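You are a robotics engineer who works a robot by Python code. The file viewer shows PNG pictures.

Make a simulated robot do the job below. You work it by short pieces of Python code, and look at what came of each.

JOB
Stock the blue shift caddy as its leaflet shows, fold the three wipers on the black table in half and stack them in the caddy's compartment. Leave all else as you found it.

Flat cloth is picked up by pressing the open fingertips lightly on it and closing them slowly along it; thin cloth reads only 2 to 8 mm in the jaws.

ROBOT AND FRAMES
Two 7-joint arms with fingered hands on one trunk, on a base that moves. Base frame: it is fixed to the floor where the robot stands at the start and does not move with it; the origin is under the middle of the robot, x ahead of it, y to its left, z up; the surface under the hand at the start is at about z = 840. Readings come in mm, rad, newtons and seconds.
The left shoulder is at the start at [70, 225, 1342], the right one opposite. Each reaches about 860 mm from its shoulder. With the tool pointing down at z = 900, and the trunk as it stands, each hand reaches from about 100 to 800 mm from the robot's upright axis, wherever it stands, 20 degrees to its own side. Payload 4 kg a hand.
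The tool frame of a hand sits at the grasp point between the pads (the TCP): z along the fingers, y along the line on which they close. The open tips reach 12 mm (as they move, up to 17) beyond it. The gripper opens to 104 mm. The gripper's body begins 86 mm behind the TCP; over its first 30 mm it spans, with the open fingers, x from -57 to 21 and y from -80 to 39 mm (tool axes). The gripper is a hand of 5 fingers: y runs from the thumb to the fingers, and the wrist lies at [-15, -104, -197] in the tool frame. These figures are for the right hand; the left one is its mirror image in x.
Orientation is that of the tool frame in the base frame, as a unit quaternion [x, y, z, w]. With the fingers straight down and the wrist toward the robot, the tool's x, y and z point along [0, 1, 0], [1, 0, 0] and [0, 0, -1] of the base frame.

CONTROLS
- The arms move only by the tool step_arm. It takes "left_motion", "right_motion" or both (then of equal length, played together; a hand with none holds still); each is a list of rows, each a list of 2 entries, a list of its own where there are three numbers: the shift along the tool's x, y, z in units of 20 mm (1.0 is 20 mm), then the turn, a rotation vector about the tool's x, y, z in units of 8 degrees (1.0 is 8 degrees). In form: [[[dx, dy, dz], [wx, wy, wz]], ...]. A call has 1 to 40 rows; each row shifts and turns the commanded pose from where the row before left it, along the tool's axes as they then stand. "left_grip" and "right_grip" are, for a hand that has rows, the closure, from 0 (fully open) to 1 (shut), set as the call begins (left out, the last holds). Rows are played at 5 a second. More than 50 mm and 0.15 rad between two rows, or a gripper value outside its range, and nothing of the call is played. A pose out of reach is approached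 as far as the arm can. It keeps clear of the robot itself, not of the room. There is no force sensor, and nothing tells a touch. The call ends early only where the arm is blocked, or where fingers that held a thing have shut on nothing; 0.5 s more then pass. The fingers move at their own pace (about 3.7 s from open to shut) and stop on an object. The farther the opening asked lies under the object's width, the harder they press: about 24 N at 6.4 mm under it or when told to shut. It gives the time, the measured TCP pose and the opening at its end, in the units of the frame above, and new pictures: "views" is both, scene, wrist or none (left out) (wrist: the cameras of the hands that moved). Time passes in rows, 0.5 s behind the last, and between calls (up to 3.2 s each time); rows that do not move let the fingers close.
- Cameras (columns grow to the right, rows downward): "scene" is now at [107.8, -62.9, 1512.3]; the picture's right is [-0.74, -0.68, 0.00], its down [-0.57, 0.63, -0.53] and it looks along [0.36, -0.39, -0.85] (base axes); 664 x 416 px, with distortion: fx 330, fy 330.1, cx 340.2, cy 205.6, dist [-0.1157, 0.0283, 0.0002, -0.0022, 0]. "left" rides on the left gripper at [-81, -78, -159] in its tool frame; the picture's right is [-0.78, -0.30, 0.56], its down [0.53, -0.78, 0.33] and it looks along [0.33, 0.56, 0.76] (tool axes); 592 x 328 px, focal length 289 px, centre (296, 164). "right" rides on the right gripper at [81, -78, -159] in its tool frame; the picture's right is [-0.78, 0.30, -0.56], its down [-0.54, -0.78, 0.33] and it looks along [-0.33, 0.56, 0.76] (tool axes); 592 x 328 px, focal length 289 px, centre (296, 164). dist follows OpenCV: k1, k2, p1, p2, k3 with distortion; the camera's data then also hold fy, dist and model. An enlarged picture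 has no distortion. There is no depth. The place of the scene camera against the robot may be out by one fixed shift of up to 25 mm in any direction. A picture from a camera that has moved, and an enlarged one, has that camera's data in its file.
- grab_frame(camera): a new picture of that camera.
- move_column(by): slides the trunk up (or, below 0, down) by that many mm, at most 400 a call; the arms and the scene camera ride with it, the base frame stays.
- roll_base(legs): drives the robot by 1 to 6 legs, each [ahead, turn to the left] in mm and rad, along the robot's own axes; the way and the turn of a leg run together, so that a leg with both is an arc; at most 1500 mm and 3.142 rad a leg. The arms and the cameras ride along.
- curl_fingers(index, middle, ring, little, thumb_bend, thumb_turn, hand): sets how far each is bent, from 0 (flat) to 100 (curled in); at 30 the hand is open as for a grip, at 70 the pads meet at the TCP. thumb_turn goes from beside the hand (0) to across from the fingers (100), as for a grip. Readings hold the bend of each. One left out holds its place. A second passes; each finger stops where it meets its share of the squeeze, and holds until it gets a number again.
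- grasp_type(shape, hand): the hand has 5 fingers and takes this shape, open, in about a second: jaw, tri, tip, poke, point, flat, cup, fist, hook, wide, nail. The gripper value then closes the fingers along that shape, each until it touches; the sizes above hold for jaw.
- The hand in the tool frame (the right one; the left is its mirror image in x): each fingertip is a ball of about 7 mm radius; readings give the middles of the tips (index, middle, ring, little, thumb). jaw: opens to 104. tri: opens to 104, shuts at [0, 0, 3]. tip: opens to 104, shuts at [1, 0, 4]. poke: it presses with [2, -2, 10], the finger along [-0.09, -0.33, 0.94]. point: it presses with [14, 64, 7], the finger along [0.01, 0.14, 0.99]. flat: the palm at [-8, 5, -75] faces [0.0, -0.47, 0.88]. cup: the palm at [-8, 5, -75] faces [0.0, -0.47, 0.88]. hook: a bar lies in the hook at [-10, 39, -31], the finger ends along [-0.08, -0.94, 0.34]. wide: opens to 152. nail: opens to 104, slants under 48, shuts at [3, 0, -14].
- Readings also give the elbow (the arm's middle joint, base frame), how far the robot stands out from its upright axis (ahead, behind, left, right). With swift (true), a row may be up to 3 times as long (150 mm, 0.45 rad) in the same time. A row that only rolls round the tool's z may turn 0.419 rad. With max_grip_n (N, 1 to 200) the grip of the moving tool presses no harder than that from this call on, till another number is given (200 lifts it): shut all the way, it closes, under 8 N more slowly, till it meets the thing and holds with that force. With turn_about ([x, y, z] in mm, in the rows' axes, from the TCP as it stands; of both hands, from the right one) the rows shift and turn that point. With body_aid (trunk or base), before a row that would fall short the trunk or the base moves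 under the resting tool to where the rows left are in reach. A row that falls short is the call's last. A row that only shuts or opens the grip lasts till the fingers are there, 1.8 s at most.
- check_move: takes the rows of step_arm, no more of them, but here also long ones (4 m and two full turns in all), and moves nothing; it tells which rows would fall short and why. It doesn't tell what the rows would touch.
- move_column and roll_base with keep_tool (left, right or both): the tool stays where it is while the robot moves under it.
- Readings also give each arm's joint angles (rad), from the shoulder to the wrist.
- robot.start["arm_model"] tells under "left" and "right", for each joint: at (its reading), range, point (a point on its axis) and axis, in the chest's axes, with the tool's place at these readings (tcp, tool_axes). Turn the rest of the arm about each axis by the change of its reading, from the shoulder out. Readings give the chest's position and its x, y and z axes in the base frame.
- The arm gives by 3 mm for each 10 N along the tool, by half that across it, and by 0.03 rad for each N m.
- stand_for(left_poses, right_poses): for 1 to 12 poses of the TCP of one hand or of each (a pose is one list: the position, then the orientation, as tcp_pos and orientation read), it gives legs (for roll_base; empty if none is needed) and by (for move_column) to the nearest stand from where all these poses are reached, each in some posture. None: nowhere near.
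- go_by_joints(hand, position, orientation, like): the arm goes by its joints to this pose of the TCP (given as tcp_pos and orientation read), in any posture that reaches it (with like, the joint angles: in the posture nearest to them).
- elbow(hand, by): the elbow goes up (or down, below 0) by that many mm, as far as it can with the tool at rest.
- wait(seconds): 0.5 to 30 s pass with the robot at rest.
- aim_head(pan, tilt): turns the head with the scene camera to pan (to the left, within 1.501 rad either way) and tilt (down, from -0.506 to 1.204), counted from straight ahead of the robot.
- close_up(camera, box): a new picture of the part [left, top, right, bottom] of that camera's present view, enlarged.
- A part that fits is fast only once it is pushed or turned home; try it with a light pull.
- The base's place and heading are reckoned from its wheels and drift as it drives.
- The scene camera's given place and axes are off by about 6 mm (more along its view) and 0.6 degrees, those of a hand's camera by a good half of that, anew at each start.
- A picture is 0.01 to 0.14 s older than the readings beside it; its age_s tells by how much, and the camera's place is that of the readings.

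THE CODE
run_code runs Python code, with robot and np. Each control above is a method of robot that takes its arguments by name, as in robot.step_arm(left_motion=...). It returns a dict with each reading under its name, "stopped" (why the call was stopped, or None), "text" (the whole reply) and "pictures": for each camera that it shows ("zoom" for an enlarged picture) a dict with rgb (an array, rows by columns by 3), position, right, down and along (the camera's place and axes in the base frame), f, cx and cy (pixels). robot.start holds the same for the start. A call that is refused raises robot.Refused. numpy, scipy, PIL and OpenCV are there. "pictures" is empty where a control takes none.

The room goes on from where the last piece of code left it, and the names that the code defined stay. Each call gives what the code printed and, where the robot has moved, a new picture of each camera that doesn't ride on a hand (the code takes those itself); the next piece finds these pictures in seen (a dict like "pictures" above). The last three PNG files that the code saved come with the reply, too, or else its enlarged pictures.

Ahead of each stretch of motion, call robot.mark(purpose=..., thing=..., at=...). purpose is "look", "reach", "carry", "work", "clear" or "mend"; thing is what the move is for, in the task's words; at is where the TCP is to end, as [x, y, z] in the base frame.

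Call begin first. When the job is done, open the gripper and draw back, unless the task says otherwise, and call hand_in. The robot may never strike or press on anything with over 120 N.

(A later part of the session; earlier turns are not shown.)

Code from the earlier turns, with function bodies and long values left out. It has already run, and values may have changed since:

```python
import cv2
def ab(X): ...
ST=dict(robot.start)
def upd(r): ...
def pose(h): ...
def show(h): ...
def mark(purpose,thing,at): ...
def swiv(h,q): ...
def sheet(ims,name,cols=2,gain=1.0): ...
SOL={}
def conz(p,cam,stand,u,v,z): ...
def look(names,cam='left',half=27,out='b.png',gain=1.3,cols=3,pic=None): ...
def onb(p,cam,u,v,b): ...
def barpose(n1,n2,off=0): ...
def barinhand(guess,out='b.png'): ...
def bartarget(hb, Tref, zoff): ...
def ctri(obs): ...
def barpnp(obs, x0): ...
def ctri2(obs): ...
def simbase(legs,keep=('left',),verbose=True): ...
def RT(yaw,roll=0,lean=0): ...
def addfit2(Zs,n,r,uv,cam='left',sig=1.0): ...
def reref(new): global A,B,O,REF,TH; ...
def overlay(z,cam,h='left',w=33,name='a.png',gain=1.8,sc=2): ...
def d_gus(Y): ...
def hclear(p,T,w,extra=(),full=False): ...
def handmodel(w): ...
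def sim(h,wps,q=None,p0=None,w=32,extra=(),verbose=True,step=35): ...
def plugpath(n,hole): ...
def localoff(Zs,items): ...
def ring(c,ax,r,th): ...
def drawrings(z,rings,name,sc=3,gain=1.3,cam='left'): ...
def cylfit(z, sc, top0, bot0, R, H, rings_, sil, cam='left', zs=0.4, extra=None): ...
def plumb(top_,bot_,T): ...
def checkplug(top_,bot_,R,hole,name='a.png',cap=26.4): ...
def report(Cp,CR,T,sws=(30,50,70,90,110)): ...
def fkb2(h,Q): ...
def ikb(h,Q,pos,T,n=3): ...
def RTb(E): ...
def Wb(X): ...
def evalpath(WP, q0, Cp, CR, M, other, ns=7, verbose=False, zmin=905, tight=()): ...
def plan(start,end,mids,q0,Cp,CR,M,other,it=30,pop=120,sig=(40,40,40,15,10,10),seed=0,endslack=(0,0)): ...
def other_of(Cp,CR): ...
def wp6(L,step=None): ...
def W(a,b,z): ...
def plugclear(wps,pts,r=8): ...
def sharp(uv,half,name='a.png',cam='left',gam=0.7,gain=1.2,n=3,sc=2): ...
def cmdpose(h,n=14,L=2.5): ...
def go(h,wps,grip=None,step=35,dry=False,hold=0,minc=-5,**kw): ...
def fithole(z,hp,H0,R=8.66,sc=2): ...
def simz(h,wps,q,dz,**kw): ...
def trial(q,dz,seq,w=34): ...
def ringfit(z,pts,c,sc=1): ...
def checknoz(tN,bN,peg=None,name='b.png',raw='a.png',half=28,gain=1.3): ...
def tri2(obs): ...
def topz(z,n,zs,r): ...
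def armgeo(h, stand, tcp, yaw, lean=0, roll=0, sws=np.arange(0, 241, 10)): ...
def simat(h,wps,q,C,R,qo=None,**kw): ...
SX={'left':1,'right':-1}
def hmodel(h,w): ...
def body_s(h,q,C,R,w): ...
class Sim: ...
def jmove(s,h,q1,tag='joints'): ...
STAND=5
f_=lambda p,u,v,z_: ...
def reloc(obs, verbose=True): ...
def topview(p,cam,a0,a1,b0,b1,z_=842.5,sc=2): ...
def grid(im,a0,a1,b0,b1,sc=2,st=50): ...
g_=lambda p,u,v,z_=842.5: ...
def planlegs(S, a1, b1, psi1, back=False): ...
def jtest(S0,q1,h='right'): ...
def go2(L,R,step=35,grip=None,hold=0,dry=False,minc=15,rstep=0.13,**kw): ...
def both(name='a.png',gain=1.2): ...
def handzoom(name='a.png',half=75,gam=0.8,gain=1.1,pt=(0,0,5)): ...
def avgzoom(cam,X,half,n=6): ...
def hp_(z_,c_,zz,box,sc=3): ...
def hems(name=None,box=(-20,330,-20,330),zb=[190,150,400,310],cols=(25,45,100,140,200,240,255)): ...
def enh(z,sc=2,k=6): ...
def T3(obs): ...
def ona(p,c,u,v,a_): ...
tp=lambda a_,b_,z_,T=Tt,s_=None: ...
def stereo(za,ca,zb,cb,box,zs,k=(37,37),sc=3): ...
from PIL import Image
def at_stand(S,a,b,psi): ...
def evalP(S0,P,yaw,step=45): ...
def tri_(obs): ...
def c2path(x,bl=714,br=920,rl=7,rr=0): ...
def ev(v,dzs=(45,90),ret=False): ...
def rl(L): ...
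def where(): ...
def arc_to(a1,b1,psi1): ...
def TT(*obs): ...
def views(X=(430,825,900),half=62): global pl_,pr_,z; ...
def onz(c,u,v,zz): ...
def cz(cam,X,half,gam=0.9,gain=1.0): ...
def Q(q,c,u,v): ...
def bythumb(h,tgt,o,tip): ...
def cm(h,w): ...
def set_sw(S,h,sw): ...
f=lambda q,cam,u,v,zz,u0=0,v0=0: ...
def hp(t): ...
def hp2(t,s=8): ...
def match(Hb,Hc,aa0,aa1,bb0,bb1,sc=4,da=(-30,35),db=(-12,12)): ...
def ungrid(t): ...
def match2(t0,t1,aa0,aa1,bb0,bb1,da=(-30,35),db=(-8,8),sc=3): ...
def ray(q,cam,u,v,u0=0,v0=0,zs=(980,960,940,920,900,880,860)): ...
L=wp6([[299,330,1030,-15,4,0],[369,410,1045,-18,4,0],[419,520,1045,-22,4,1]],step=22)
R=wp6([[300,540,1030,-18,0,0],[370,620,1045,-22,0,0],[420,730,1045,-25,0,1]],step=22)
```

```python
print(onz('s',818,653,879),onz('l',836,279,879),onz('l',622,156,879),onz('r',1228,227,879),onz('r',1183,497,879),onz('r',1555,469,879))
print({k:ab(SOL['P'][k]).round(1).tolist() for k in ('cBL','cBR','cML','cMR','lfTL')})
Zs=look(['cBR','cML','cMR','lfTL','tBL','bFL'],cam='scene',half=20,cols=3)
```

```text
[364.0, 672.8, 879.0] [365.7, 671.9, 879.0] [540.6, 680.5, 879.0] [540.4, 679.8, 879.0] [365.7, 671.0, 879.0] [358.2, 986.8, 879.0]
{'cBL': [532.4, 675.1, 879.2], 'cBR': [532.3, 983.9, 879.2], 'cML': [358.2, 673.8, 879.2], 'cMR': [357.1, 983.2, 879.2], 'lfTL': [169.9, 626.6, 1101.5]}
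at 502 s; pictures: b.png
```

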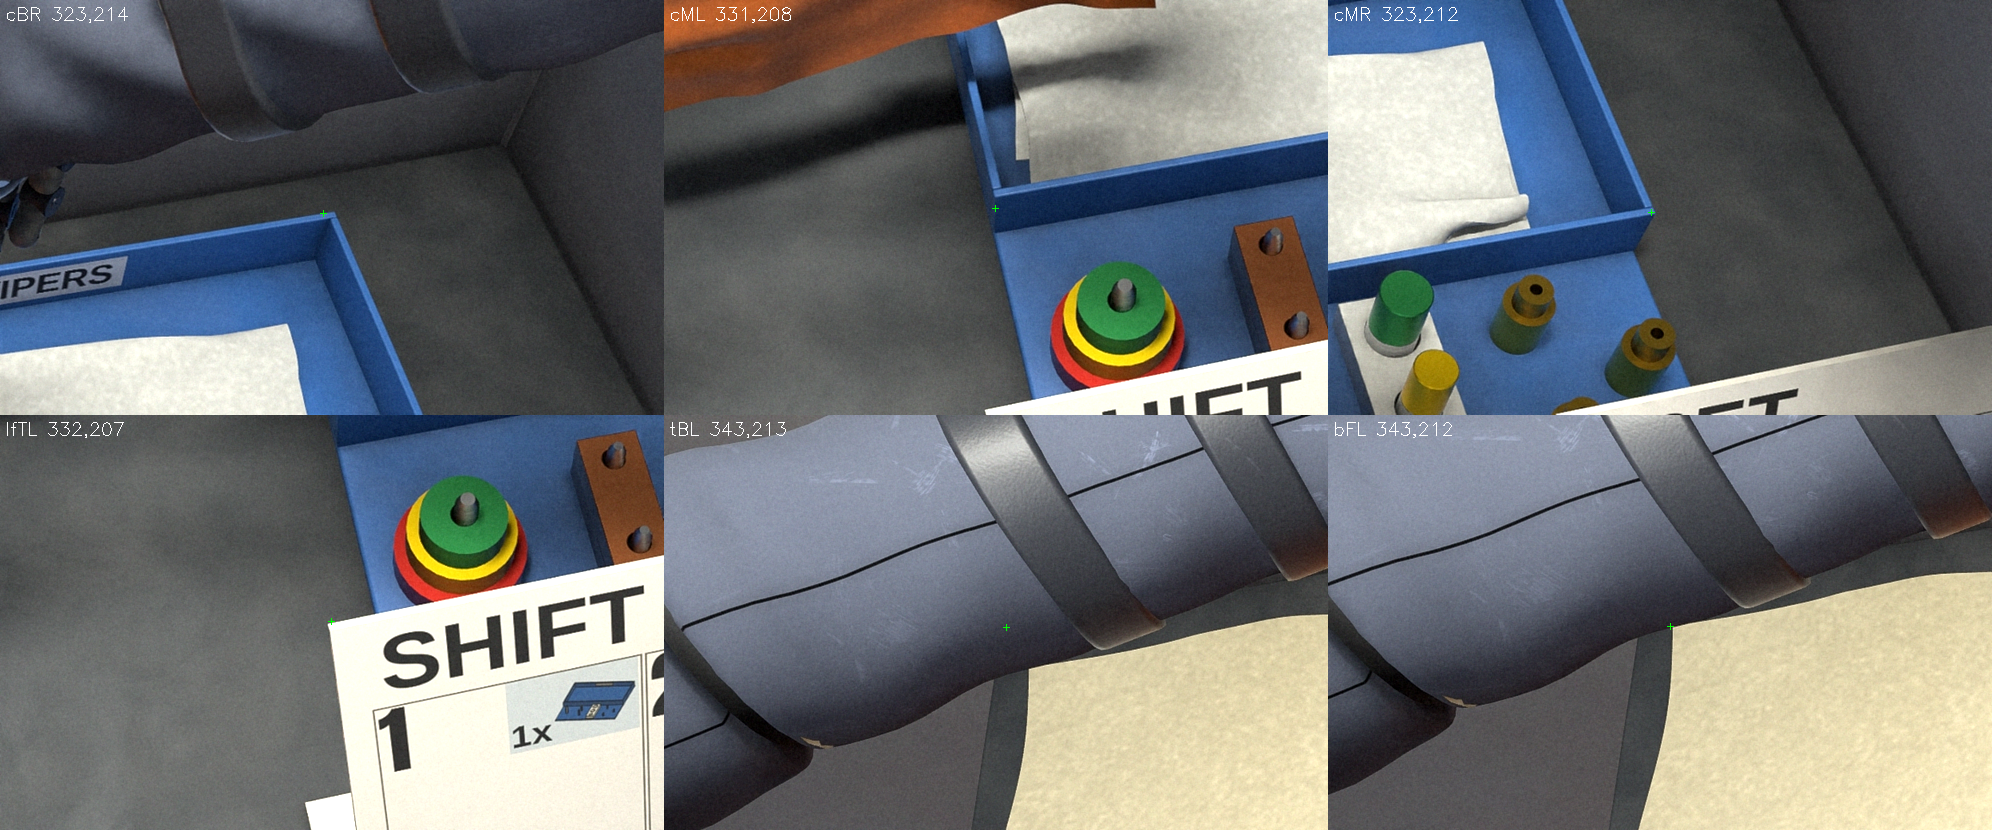

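```python
for n,(u,v) in {'cBR':(335,213),'cML':(994-664,195),'cMR':(1652-1328,211)}.items():
    X=conz(Zs[n],'scene',STAND,u,v,879.2); print(n,ab(X)); SOL['P'][n]=np.array(X)
SOL['P']['cBL']=np.array(W(538.8,679.0,879.2))
L=wp6([[465,640,1036,-24,4,4],[503,712,1022,-25,4,7],[519,720,995,-25,4,8]],step=20)
R=wp6([[464,850,1030,-26,0,4],[498,922,1012,-27,0,7],[512,930,983,-27,0,8]],step=20)
r=go2(L,R,minc=20)
show('right')
views((480,825,920),half=66)
```

```text
cBR [531.4 989.8 879.2]
cML [364.8 674.7 879.2]
cMR [357.7 983.9 879.2]
14 rows; predicted {'left': ([164, 28, 44, 207, 43, 19, 73], 68, [1.03, 0.02, -1.36, 0.72, 0.53, -0.61, 0.85]), 'right': ([126, 46, 44, 254, 32, 14, 72], 126, [1.31, 0.25, -2.24, 0.7, 0.92, -0.5, 1.52])} err 0
left [518.8, 720.7, 994.8] w 0.8 sw 68 [1.02, 0.03, -1.35, 0.73, 0.53, -0.61, 0.84] meas-cmd [-0.5, -0.6, -0.2] [[-6.4, 6.5, 4.0], [11.2, 5.2, 2.9], [28.5, 2.0, 0.1], [42.5, 3.9, -11.8], [-0.2, -5.9, 2.3]]
right [512.2, 930.4, 982.9] w 4.4 sw 120 [1.28, 0.27, -2.13, 0.71, 0.84, -0.53, 1.48] meas-cmd [0.1, -0.4, -0.1] [[5.7, 12.3, 1.9], [-13.2, 0.0, 3.8], [-28.0, 3.3, 0.1], [-41.6, 5.0, -12.0], [2.5, -2.5, 0.3]]
right abz [512.2 930.4 982.9] yaw -27.0 tilt 8.1 w 4.4 q [1.28, 0.27, -2.13, 0.71, 0.84, -0.53, 1.48] ((117, 'fore'), (39, 'fing'), array([ 132.,  915., 1338.])) chest z 1439.1
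at 507 s; pictures: scene, c.png, b.png
```

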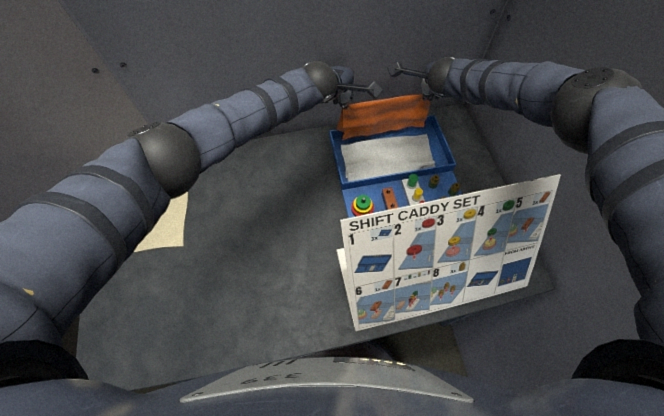

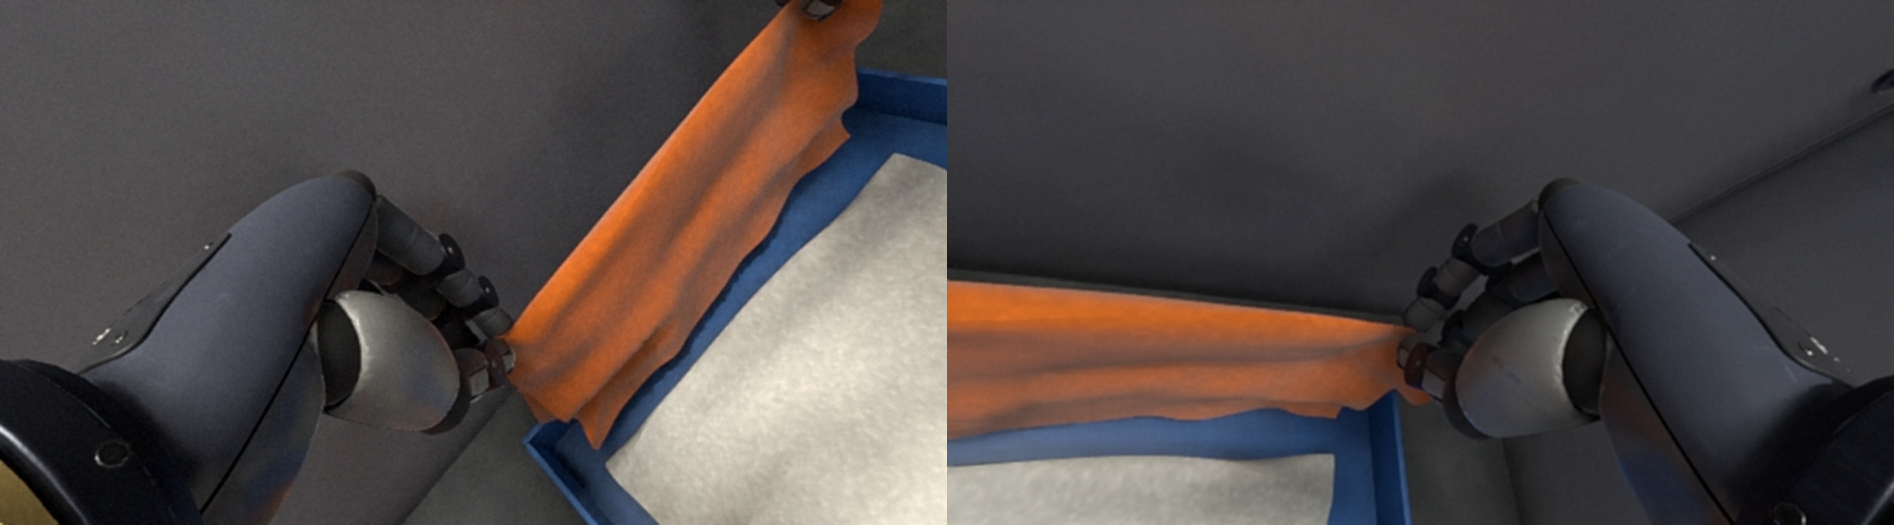

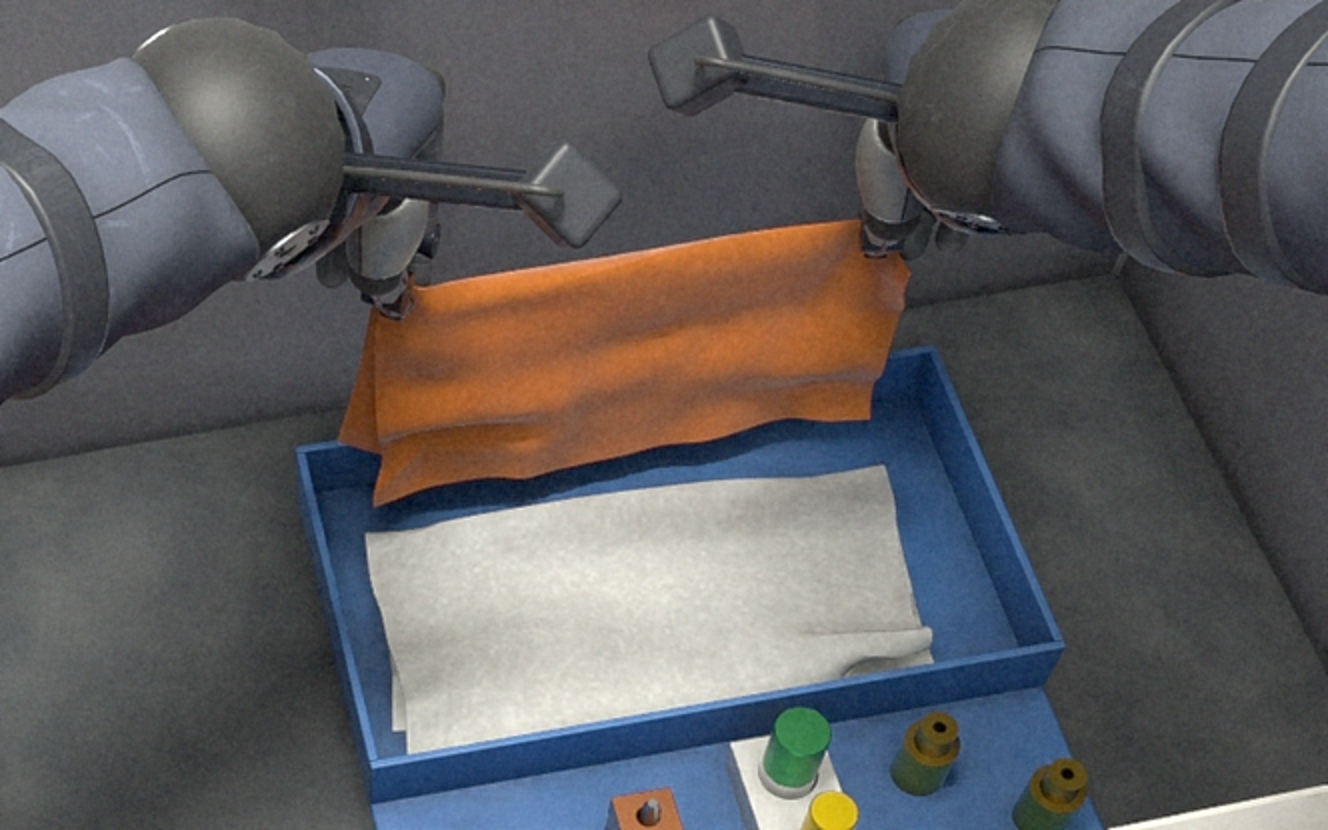

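```python
print('L far',TT(('s',338,441),('l',540,423)))
print('L near',TT(('s',375,507),('l',596,450)))
print('R near',TT(('s',870,420),('l',851,135),('r',1336,418)))
print('white fold corners',onz('s',366,533,853),onz('s',885,465,853))
print('near hem mid',onz('s',620,456,862),onz('s',520,479,862),onz('s',780,421,866))
```

```text
L far ([536.0, 697.5, 884.4], [1.0, 1.0])
L near ([506.2, 708.2, 869.7], [0.9, 0.9])
R near ([508.6, 952.5, 864.5], [1.3, 2.1, 1.2])
white fold corners [504.3, 704.4, 853.0] [488.2, 955.1, 853.0]
near hem mid [514.8, 830.1, 862.0] [512.1, 780.4, 862.0] [515.0, 908.8, 866.0]
at 507 s; pictures: none, as the robot has not moved
```

```python
mark('carry','orange wiper',W(392,929,878))
L=wp6([[513,720,979,-25,4,8],[497,720,971,-25,4,7],[470,720,951,-24,4,5]],step=8)
R=wp6([[505,930,971,-27,0,8],[490,930,963,-26,0,7],[464,930,943,-24,1,4]],step=8)
r=go2(L,R,minc=20)
views((480,825,890),half=62)
```

```text
11 rows; predicted {'left': ([125, 34, 45, 188, 42, 19, 102], 66, [0.92, 0.04, -1.37, 0.83, 0.4, -0.68, 0.98]), 'right': ([90, 53, 45, 258, 41, 15, 117], 122, [1.26, 0.35, -2.16, 0.85, 0.77, -0.52, 1.54])} err 0
left [469.3, 720.5, 951.8] w 0.8 sw 67 [0.93, 0.05, -1.39, 0.83, 0.41, -0.68, 1.0] meas-cmd [-0.8, -0.3, 0.8] [[-6.4, 6.5, 4.0], [11.2, 5.2, 2.9], [28.5, 2.0, 0.1], [42.5, 3.9, -11.8], [-0.2, -5.9, 2.3]]
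right [463.8, 930.4, 943.2] w 4.4 sw 120 [1.25, 0.36, -2.13, 0.86, 0.76, -0.52, 1.52] meas-cmd [-0.3, -0.3, 0.2] [[5.7, 12.3, 1.9], [-13.2, 0.0, 3.8], [-28.0, 3.3, 0.1], [-41.6, 5.0, -12.0], [2.5, -2.5, 0.3]]
at 510 s; pictures: scene, c.png, b.png
```

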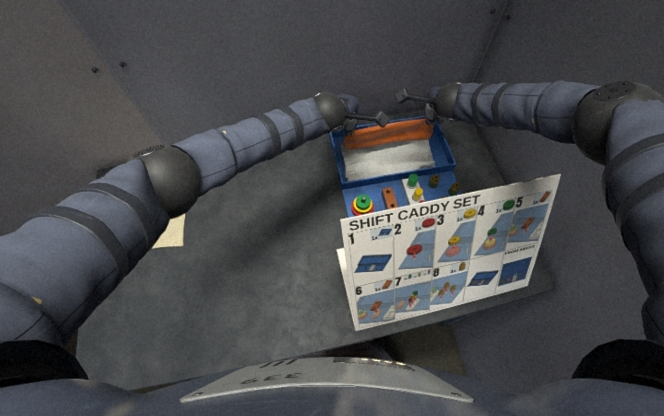

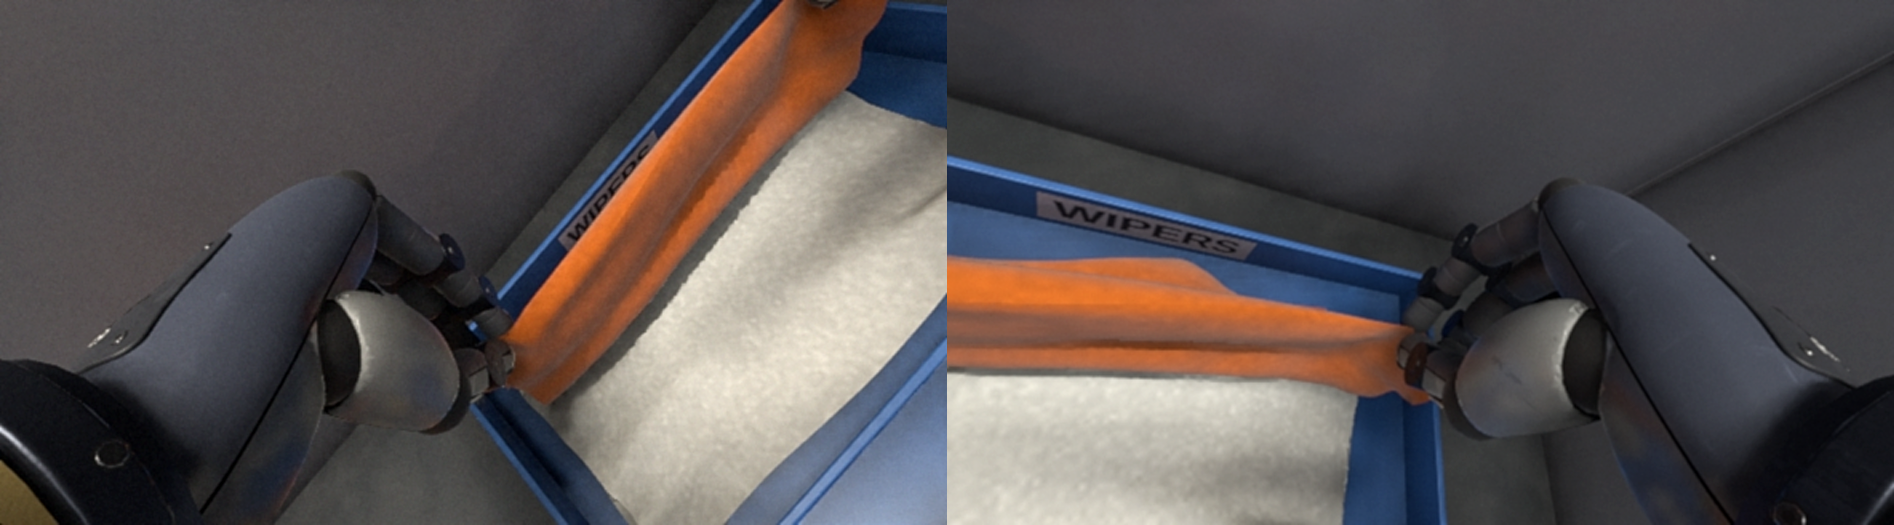

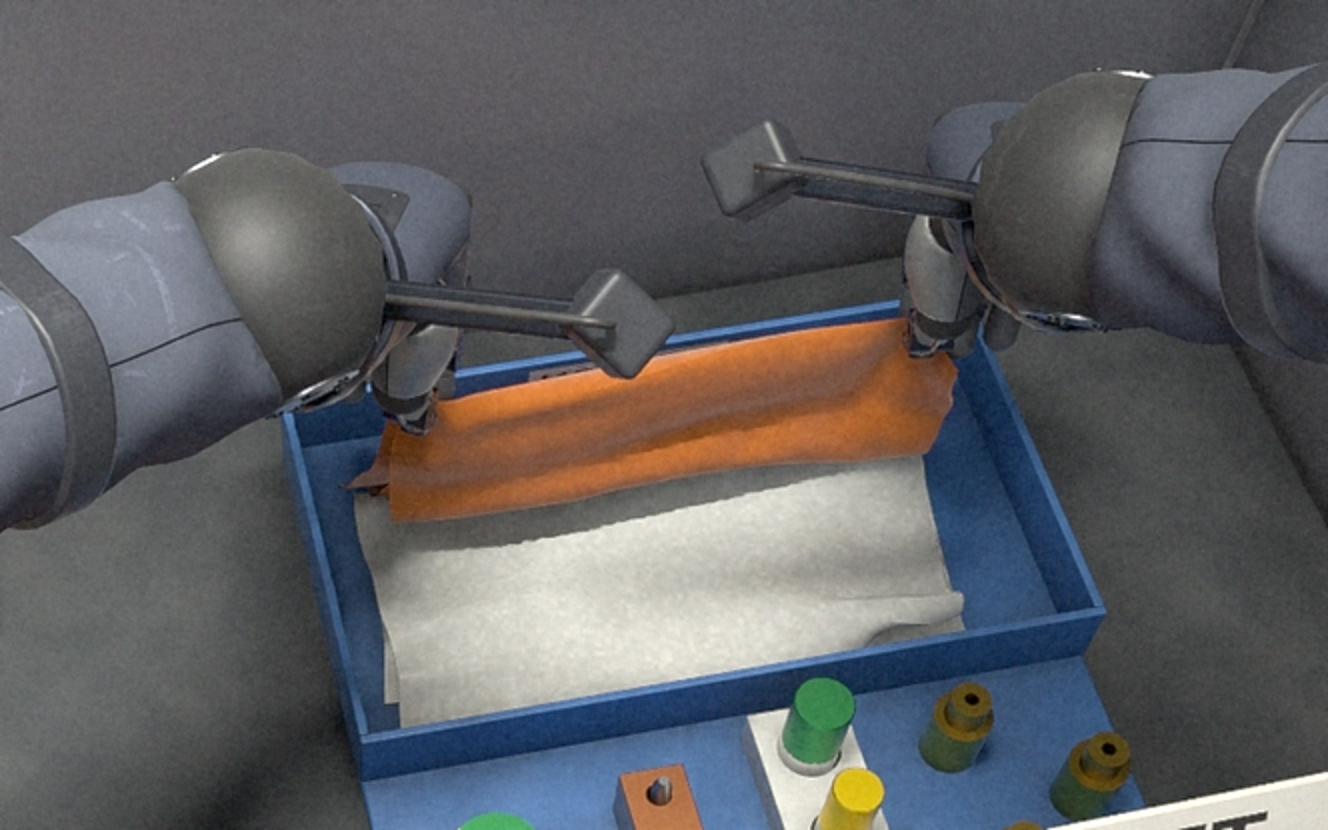

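```python
q1,i1=cz('scene',(490,705,860),16,gam=0.7,gain=1.2)
q2,i2=cz('scene',(485,950,865),16,gam=0.7,gain=1.2)
q3,i3=cz('left',(490,705,860),35,gam=0.7,gain=1.2)
q4,i4=cz('right',(495,900,855),80,gam=0.7,gain=1.2)
sheet([cv2.resize(i,(947,525),interpolation=cv2.INTER_CUBIC) for i in (i1,i2,i3,i4)],'a.png',cols=2)
print('far hem',onz('r',1185,259,852),onz('r',1000,260,852),onz('r',1232,293,852))
print('bulge',TT(('s',390,520),('l',545,403)), 'far corner', onz('s',345,487,856))
```

```text
far hem [527.5, 851.3, 852.0] [512.3, 782.0, 852.0] [512.7, 876.2, 852.0]
bulge ([471.6, 710.8, 873.8], [0.5, 0.5]) far corner [505.4, 699.4, 856.0]
at 510 s; pictures: a.png
```

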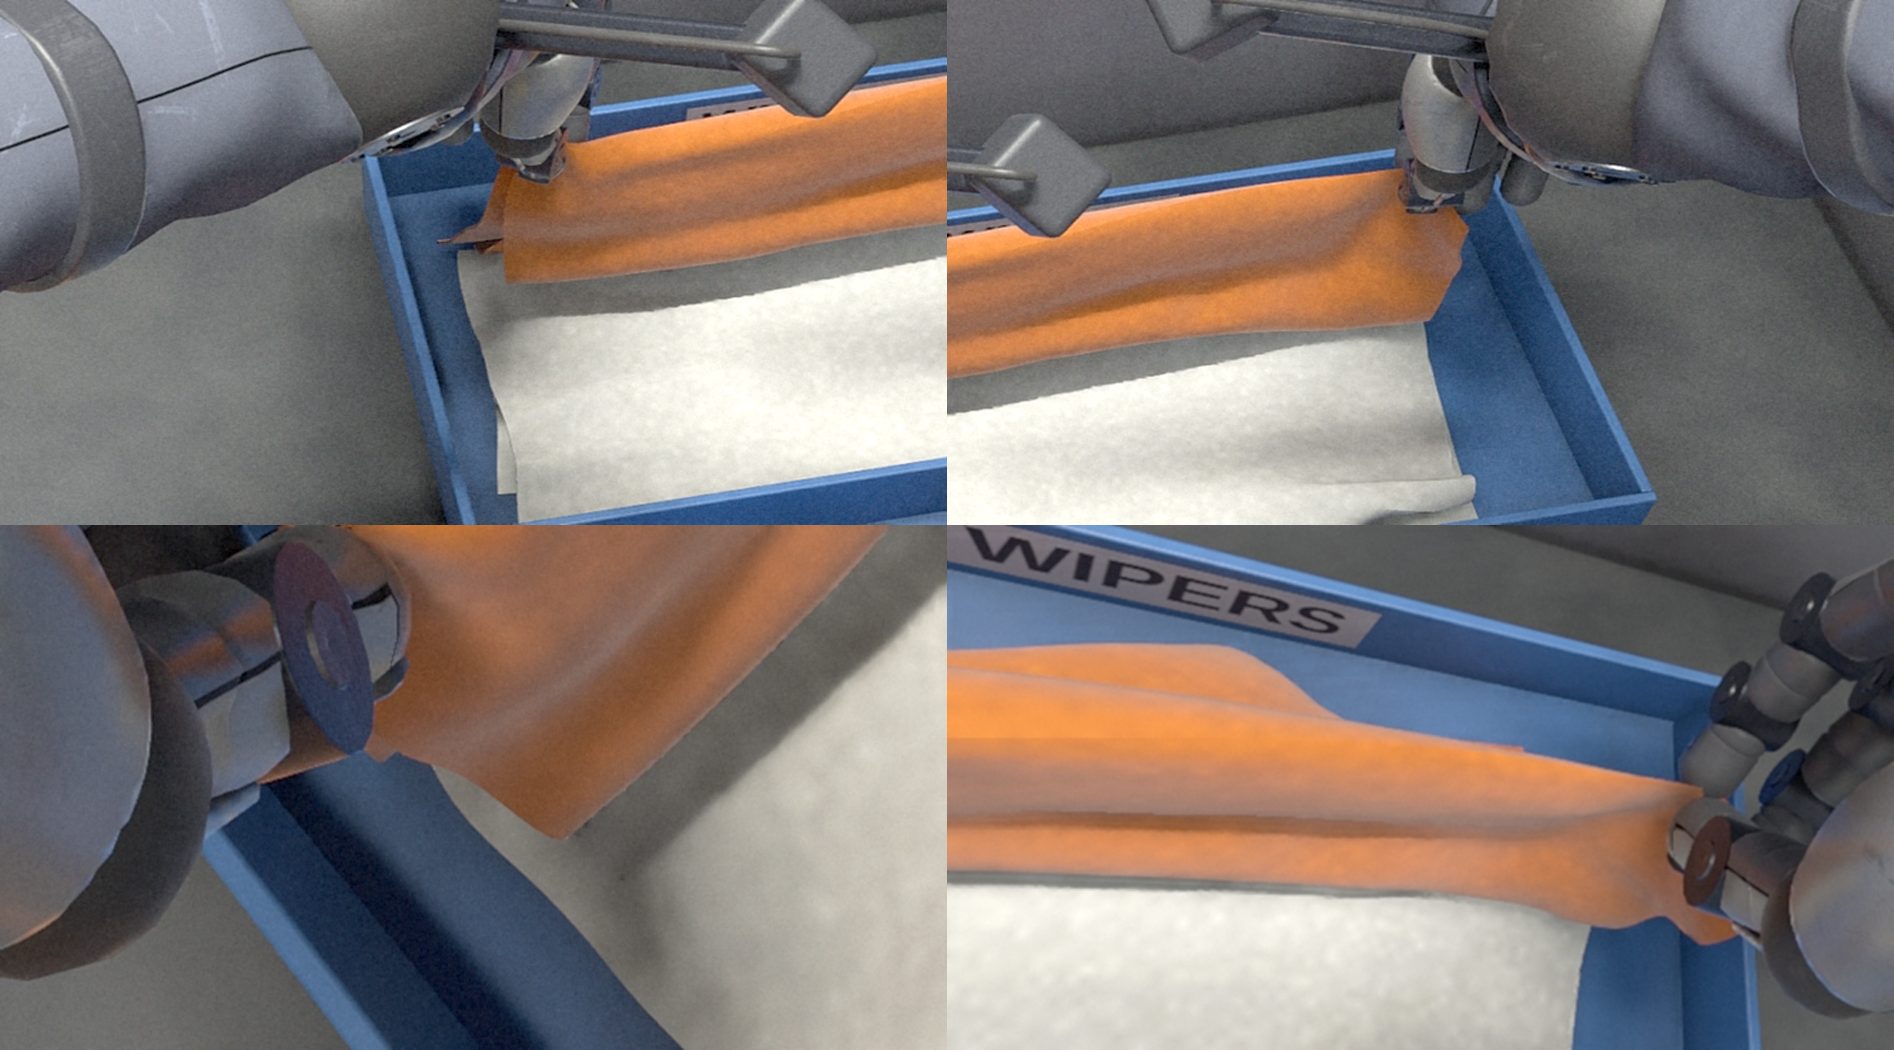

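```python
L=wp6([[430,720,918,-23,3,2],[405,720,895,-22,3,0],[392,720,882,-22,3,0]],step=9)
R=wp6([[425,930,912,-20,2,0],[401,930,891,-17,3,-2],[389,930,880,-16,3,-3]],step=9)
r=go2(L,R,minc=22)
show('right')
views((440,825,870),half=62)
```

```text
13 rows; predicted {'left': ([59, 88, 35, 155, 41, 25, 94], 63, [0.8, 0.01, -1.43, 0.86, 0.27, -0.75, 1.15]), 'right': ([33, 100, 35, 261, 37, 16, 119], 124, [1.18, 0.43, -2.19, 0.95, 0.74, -0.44, 1.46])} err 0
left [391.6, 720.6, 882.8] w 0.8 sw 61 [0.78, 0.01, -1.4, 0.86, 0.25, -0.75, 1.14] meas-cmd [-0.5, -0.4, 0.8] [[-6.4, 6.5, 4.0], [11.2, 5.2, 2.9], [28.5, 2.0, 0.1], [42.5, 3.9, -11.8], [-0.2, -5.9, 2.3]]
right [389.1, 930.9, 880.2] w 4.4 sw 119 [1.15, 0.45, -2.1, 0.95, 0.74, -0.46, 1.38] meas-cmd [-0.2, -0.9, 0.2] [[5.7, 12.3, 1.9], [-13.2, 0.0, 3.8], [-28.0, 3.3, 0.1], [-41.6, 5.0, -12.0], [2.5, -2.5, 0.3]]
right abz [389.1 930.9 880.2] yaw -16.0 tilt 4.4 w 4.4 q [1.15, 0.45, -2.1, 0.95, 0.74, -0.46, 1.38] ((26, 'fore'), (91, 'upper'), array([  86.,  963., 1305.])) chest z 1439.0
at 513 s; pictures: scene, c.png, b.png
```

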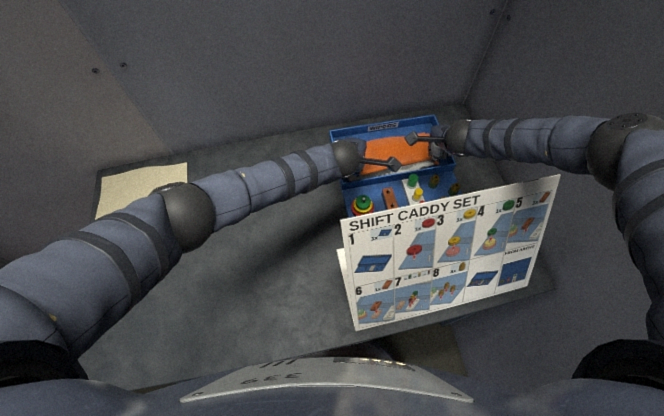

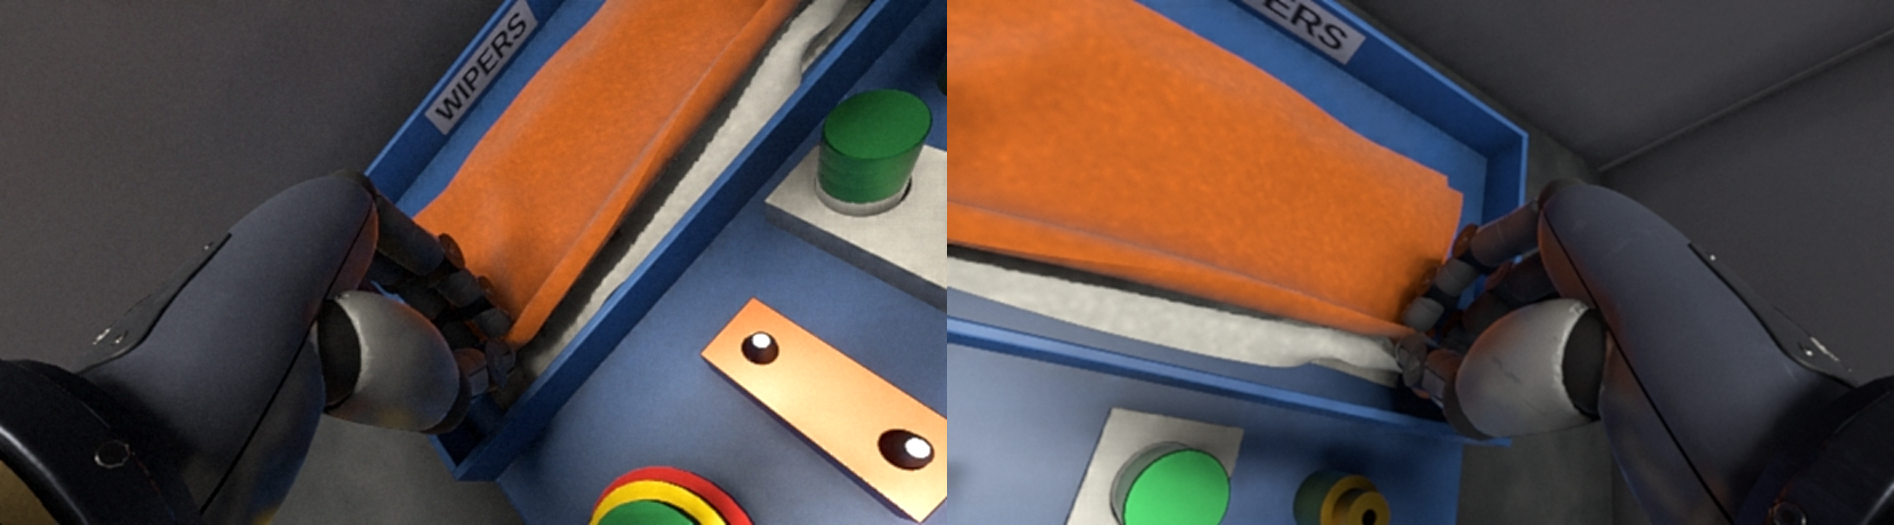

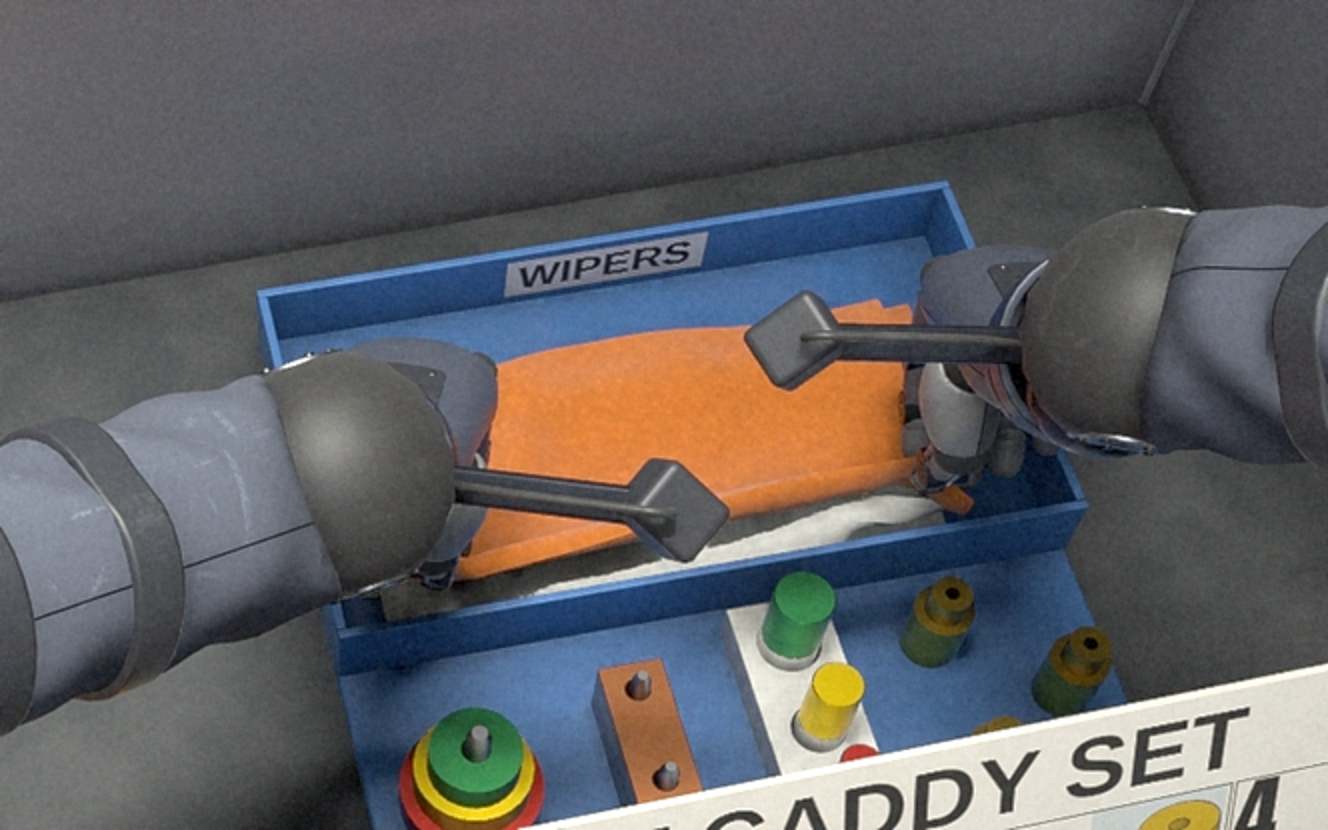

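```python
mark('clear','orange wiper',W(400,930,935))
L=wp6([[393,720,881,-22,3,0],[395,720,880.5,-22,3,0],[396,720,880.5,-22,3,0],[396,720,881,-22,3,0],[396,720,882,-22,3,0]])+wp6([[397,720,905,-22,3,0]],step=8)
R=wp6([[390,930,879.5,-16,3,-3],[391,930,879.5,-16,3,-3],[392,930,879.5,-16,3,-3],[392,930,880,-16,3,-3],[392,930,881,-16,3,-3]])+wp6([[393,930,905,-16,3,-3]],step=8)
r=go2(L,R,minc=22,grip=1-28/104)
views((440,825,870),half=62)
```

```text
9 rows; predicted {'left': ([59, 139, 36, 152, 40, 26, 89], 61, [0.81, 0.04, -1.39, 0.94, 0.28, -0.81, 1.12]), 'right': ([30, 85, 36, 259, 46, 17, 119], 119, [1.2, 0.49, -2.1, 1.04, 0.74, -0.51, 1.38])} err 0
left [396.8, 719.8, 905.3] w 28.9 sw 63 [0.82, 0.05, -1.42, 0.95, 0.3, -0.81, 1.14] meas-cmd [-0.2, 0.3, 0.3] [[-5.9, 20.7, 2.8], [10.7, 20.7, 3.8], [27.6, 22.2, 0.2], [42.6, 24.0, -12.8], [0.0, -21.8, 2.4]]
right [392.7, 931.0, 905.4] w 26.0 sw 118 [1.2, 0.49, -2.09, 1.04, 0.75, -0.52, 1.36] meas-cmd [-0.6, -0.9, 0.4] [[5.8, 21.5, 3.7], [-11.1, 20.8, 4.0], [-28.1, 22.5, 0.3], [-43.1, 22.7, -11.3], [0.2, -22.5, 2.8]]
at 515 s; pictures: scene, c.png, b.png
```

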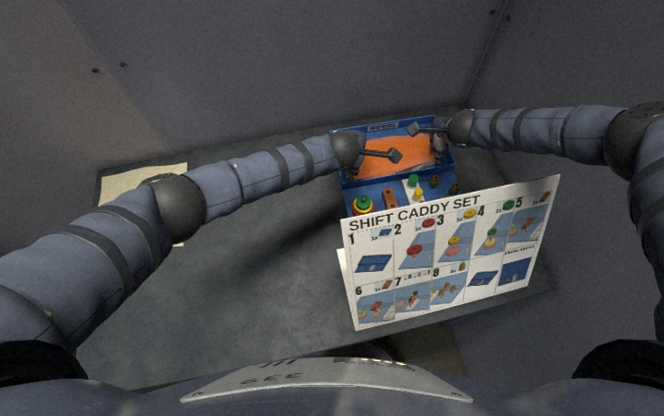

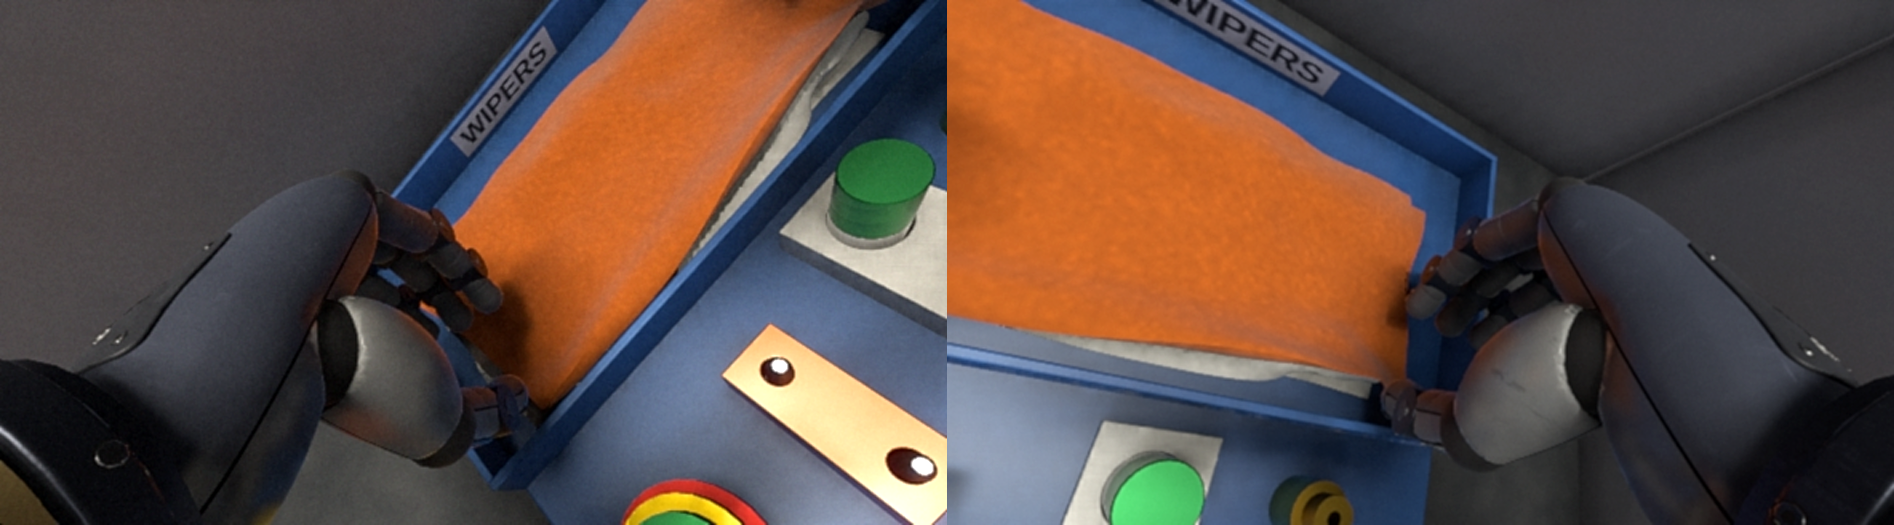

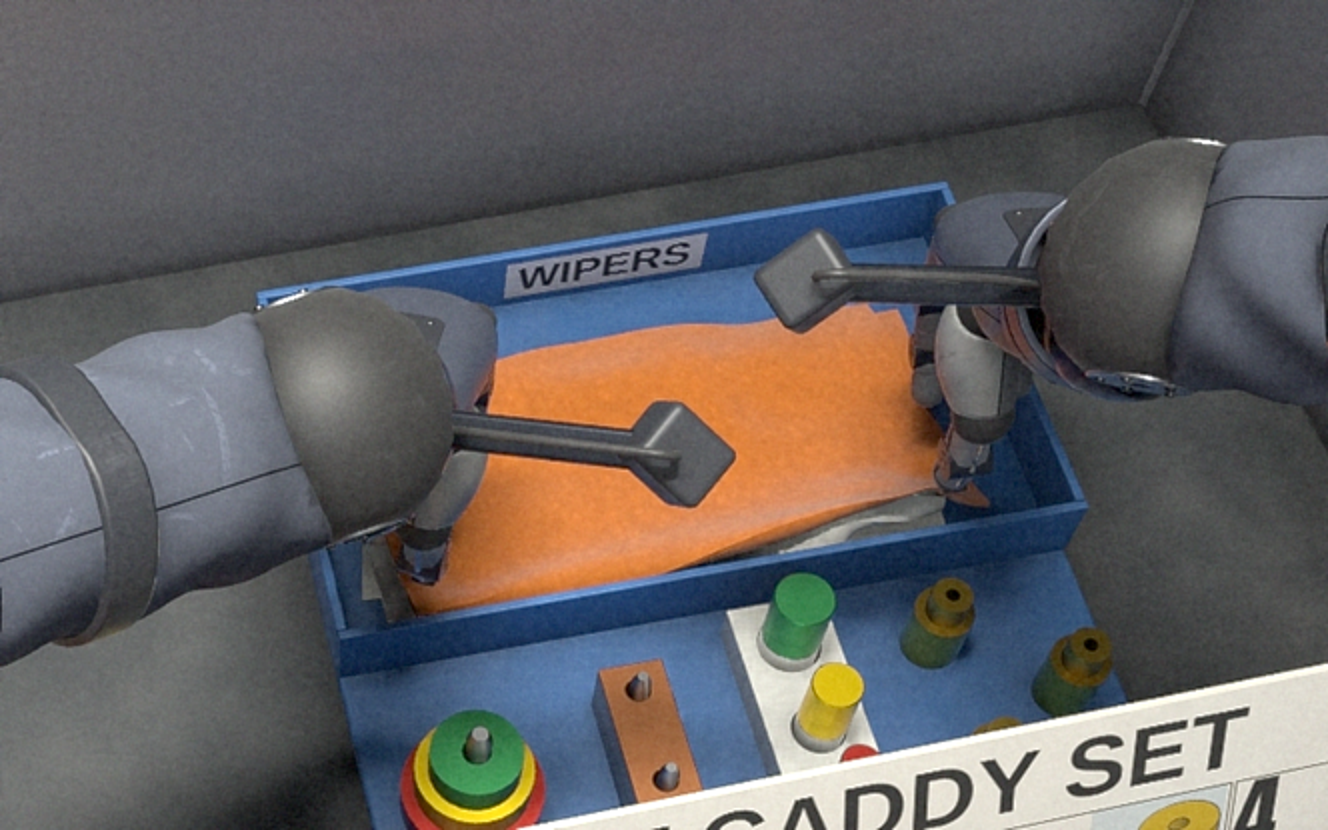

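```python
Lr=wp6([[402,705,975,-21,4,0],[410,540,1040,-16,4,0],[400,362,1060,-10,4,0]])
Rr=wp6([[400,915,975,-19,1,0],[412,752,1045,-18,0,0],[400,575,1060,-12,0,0]])
S=Sim(); S.w={h:50 for h in SX}; S.arms(Lr,Rr)
legs=[[-240,0],[0,np.radians(85)],[318,np.radians(-68)]]
for sw in (None,60):
    S1=Sim(S); S1.v=(sw is None)
    if sw: set_sw(S1,'right',sw)
    S1.base(legs); print(sw,[x[1].round().astype(int).tolist()[:2] for x in S1.log[-3:]])
S1=Sim(S); S1.v=False; S1.base(legs); S1.v=True
S1.arms(wp6([[436,45,940,0,1,0],[440,35,850,2,0,0]]),wp6([[428,258,940,-4,0,0],[428.5,250,850,-3,0,0]]))
```

```text
arms0 | stand [-169.0, 542.0, 1439.0] -13 err 0
    l [402, 705, 975] y-21 leaf/wall/oth/body/lim/sv/q6 [79, 129, 35, 170, 49, 32, 71] sw 64 [0.89, 0.18, -1.37, 1.23, 0.37, -0.99, 1.13]
    r [400, 915, 975] y-19 leaf/wall/oth/body/lim/sv/q6 [58, 57, 35, 273, 49, 21, 102] sw 113 [1.32, 0.6, -2.04, 1.3, 0.66, -0.68, 1.49]
arms1 | stand [-169.0, 542.0, 1439.0] -13 err 0
    l [410, 540, 1040] y-16 leaf/wall/oth/body/lim/sv/q6 [114, 123, 30, 194, 64, 38, 61] sw 73 [0.88, 0.67, -1.29, 1.73, 0.49, -1.09, 1.13]
    r [412, 752, 1045] y-18 leaf/wall/oth/body/lim/sv/q6 [94, 60, 30, 260, 53, 28, 68] sw 104 [1.41, 0.37, -1.96, 1.47, 0.72, -1.02, 1.62]
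arms2 | stand [-169.0, 542.0, 1439.0] -13 err 0
    l [400, 362, 1060] y-10 leaf/wall/oth/body/lim/sv/q6 [165, 124, 17, 243, 59, 32, 62] sw 90 [0.8, 1.16, -1.23, 1.93, 0.61, -0.89, 1.1]
    r [400, 575, 1060] y-12 leaf/wall/oth/body/lim/sv/q6 [149, 125, 17, 225, 40, 36, 52] sw 99 [1.38, -0.01, -1.91, 1.35, 0.75, -1.18, 1.67]
leg | stand [-404.0, 489.0, 1439.0] -13 err 0
    l [166, 309, 1060] y-10 leaf/wall/oth/body/lim/sv/q6 [244, 157, 17, 279, 59, 32, 81] sw 90 [0.8, 1.16, -1.23, 1.93, 0.61, -0.89, 1.1]
    r [166, 522, 1060] y-12 leaf/wall/oth/body/lim/sv/q6 [54, 161, 17, 225, 40, 38, 52] sw 99 [1.38, -0.01, -1.91, 1.35, 0.75, -1.18, 1.67]
leg | stand [-404.0, 489.0, 1439.0] 72 err 0
    l [-533, -94, 1060] y75 leaf/wall/oth/body/lim/sv/q6 [312, 380, 17, 279, 59, 32, 81] sw 90 [0.8, 1.16, -1.23, 1.93, 0.61, -0.89, 1.1]
    r [-321, -76, 1060] y73 leaf/wall/oth/body/lim/sv/q6 [87, 306, 17, 225, 40, 38, 52] sw 99 [1.38, -0.01, -1.91, 1.35, 0.75, -1.18, 1.67]
leg | stand [-168.0, 303.0, 1439.0] 4 err 0
    l [324, -35, 1060] y7 leaf/wall/oth/body/lim/sv/q6 [575, 212, 17, 279, 59, 32, 81] sw 90 [0.8, 1.16, -1.23, 1.93, 0.61, -0.89, 1.1]
    r [387, 169, 1060] y5 leaf/wall/oth/body/lim/sv/q6 [247, 148, 17, 225, 40, 38, 52] sw 99 [1.38, -0.01, -1.91, 1.35, 0.75, -1.18, 1.67]
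None [[54, 161], [87, 306], [247, 148]]
60 [[54, 161], [87, 304], [143, 148]]
arms0 | stand [-168.0, 303.0, 1439.0] 4 err 0
    l [436, 45, 940] y0 leaf/wall/oth/body/lim/sv/q6 [508, 99, -6, 251, 64, 28, 82] sw 80 [0.84, 0.62, -1.33, 1.26, 0.54, -0.71, 0.91]
    r [428, 258, 940] y-4 leaf/wall/oth/body/lim/sv/q6 [176, 107, -6, 216, 41, 32, 54] sw 101 [1.18, 0.07, -2.0, 1.1, 0.61, -0.98, 1.76]
arms1 | stand [-168.0, 303.0, 1439.0] 4 err 0
    l [440, 35, 850] y2 leaf/wall/oth/body/lim/sv/q6 [509, 95, -7, 217, 83, 19, 103] sw 80 [0.77, 0.44, -1.35, 0.86, 0.48, -0.49, 0.91]
    r [428, 250, 850] y-3 leaf/wall/oth/body/lim/sv/q6 [160, 107, -7, 173, 28, 18, 76] sw 100 [0.97, -0.12, -2.04, 0.62, 0.59, -0.73, 1.69]
at 515 s; pictures: none, as the robot has not moved
```

```python
mark('reach','beige wiper',W(428.5,250,858))
r=go2(Lr,Rr,minc=22,grip=1-52/104,step=32,max_grip_n=16)
q,im=cz('scene',(440,825,853),52,gam=0.9,gain=1.1)
Image.fromarray(im).resize((1328,830),Image.BICUBIC).save('a.png')
a0,a1,b0,b1=340,550,660,1000
Image.fromarray(grid(topview(q,'scene',a0,a1,b0,b1,z_=857,sc=4),a0,a1,b0,b1,sc=4,st=20)).save('b.png')
q2,i2=cz('right',(440,800,857),110,gam=0.8,gain=1.1); Image.fromarray(i2).resize((1184,656),Image.BICUBIC).save('c.png')
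```

```text
15 rows; predicted {'left': ([79, 122, 17, 170, 49, 32, 61], 90, [0.8, 1.16, -1.23, 1.93, 0.61, -0.89, 1.1]), 'right': ([58, 57, 17, 225, 40, 21, 52], 99, [1.38, -0.01, -1.91, 1.35, 0.75, -1.18, 1.67])} err 0
left [400.0, 361.9, 1059.9] w 50.9 sw 90 [0.79, 1.16, -1.22, 1.93, 0.62, -0.88, 1.09] meas-cmd [0.0, 0.1, -0.1] [[-5.6, 33.3, 3.5], [11.2, 32.6, 3.4], [28.6, 33.1, 0.2], [41.6, 35.5, -11.7], [0.4, -33.9, 3.1]]
right [400.2, 575.8, 1060.5] w 50.9 sw 100 [1.4, -0.01, -1.92, 1.35, 0.77, -1.18, 1.67] meas-cmd [-0.0, -0.8, 0.5] [[5.9, 32.9, 3.7], [-11.4, 33.1, 4.1], [-28.0, 33.0, 0.0], [-43.8, 36.7, -12.1], [-0.1, -34.5, 3.8]]
at 519 s; pictures: scene, a.png, b.png, c.png
```

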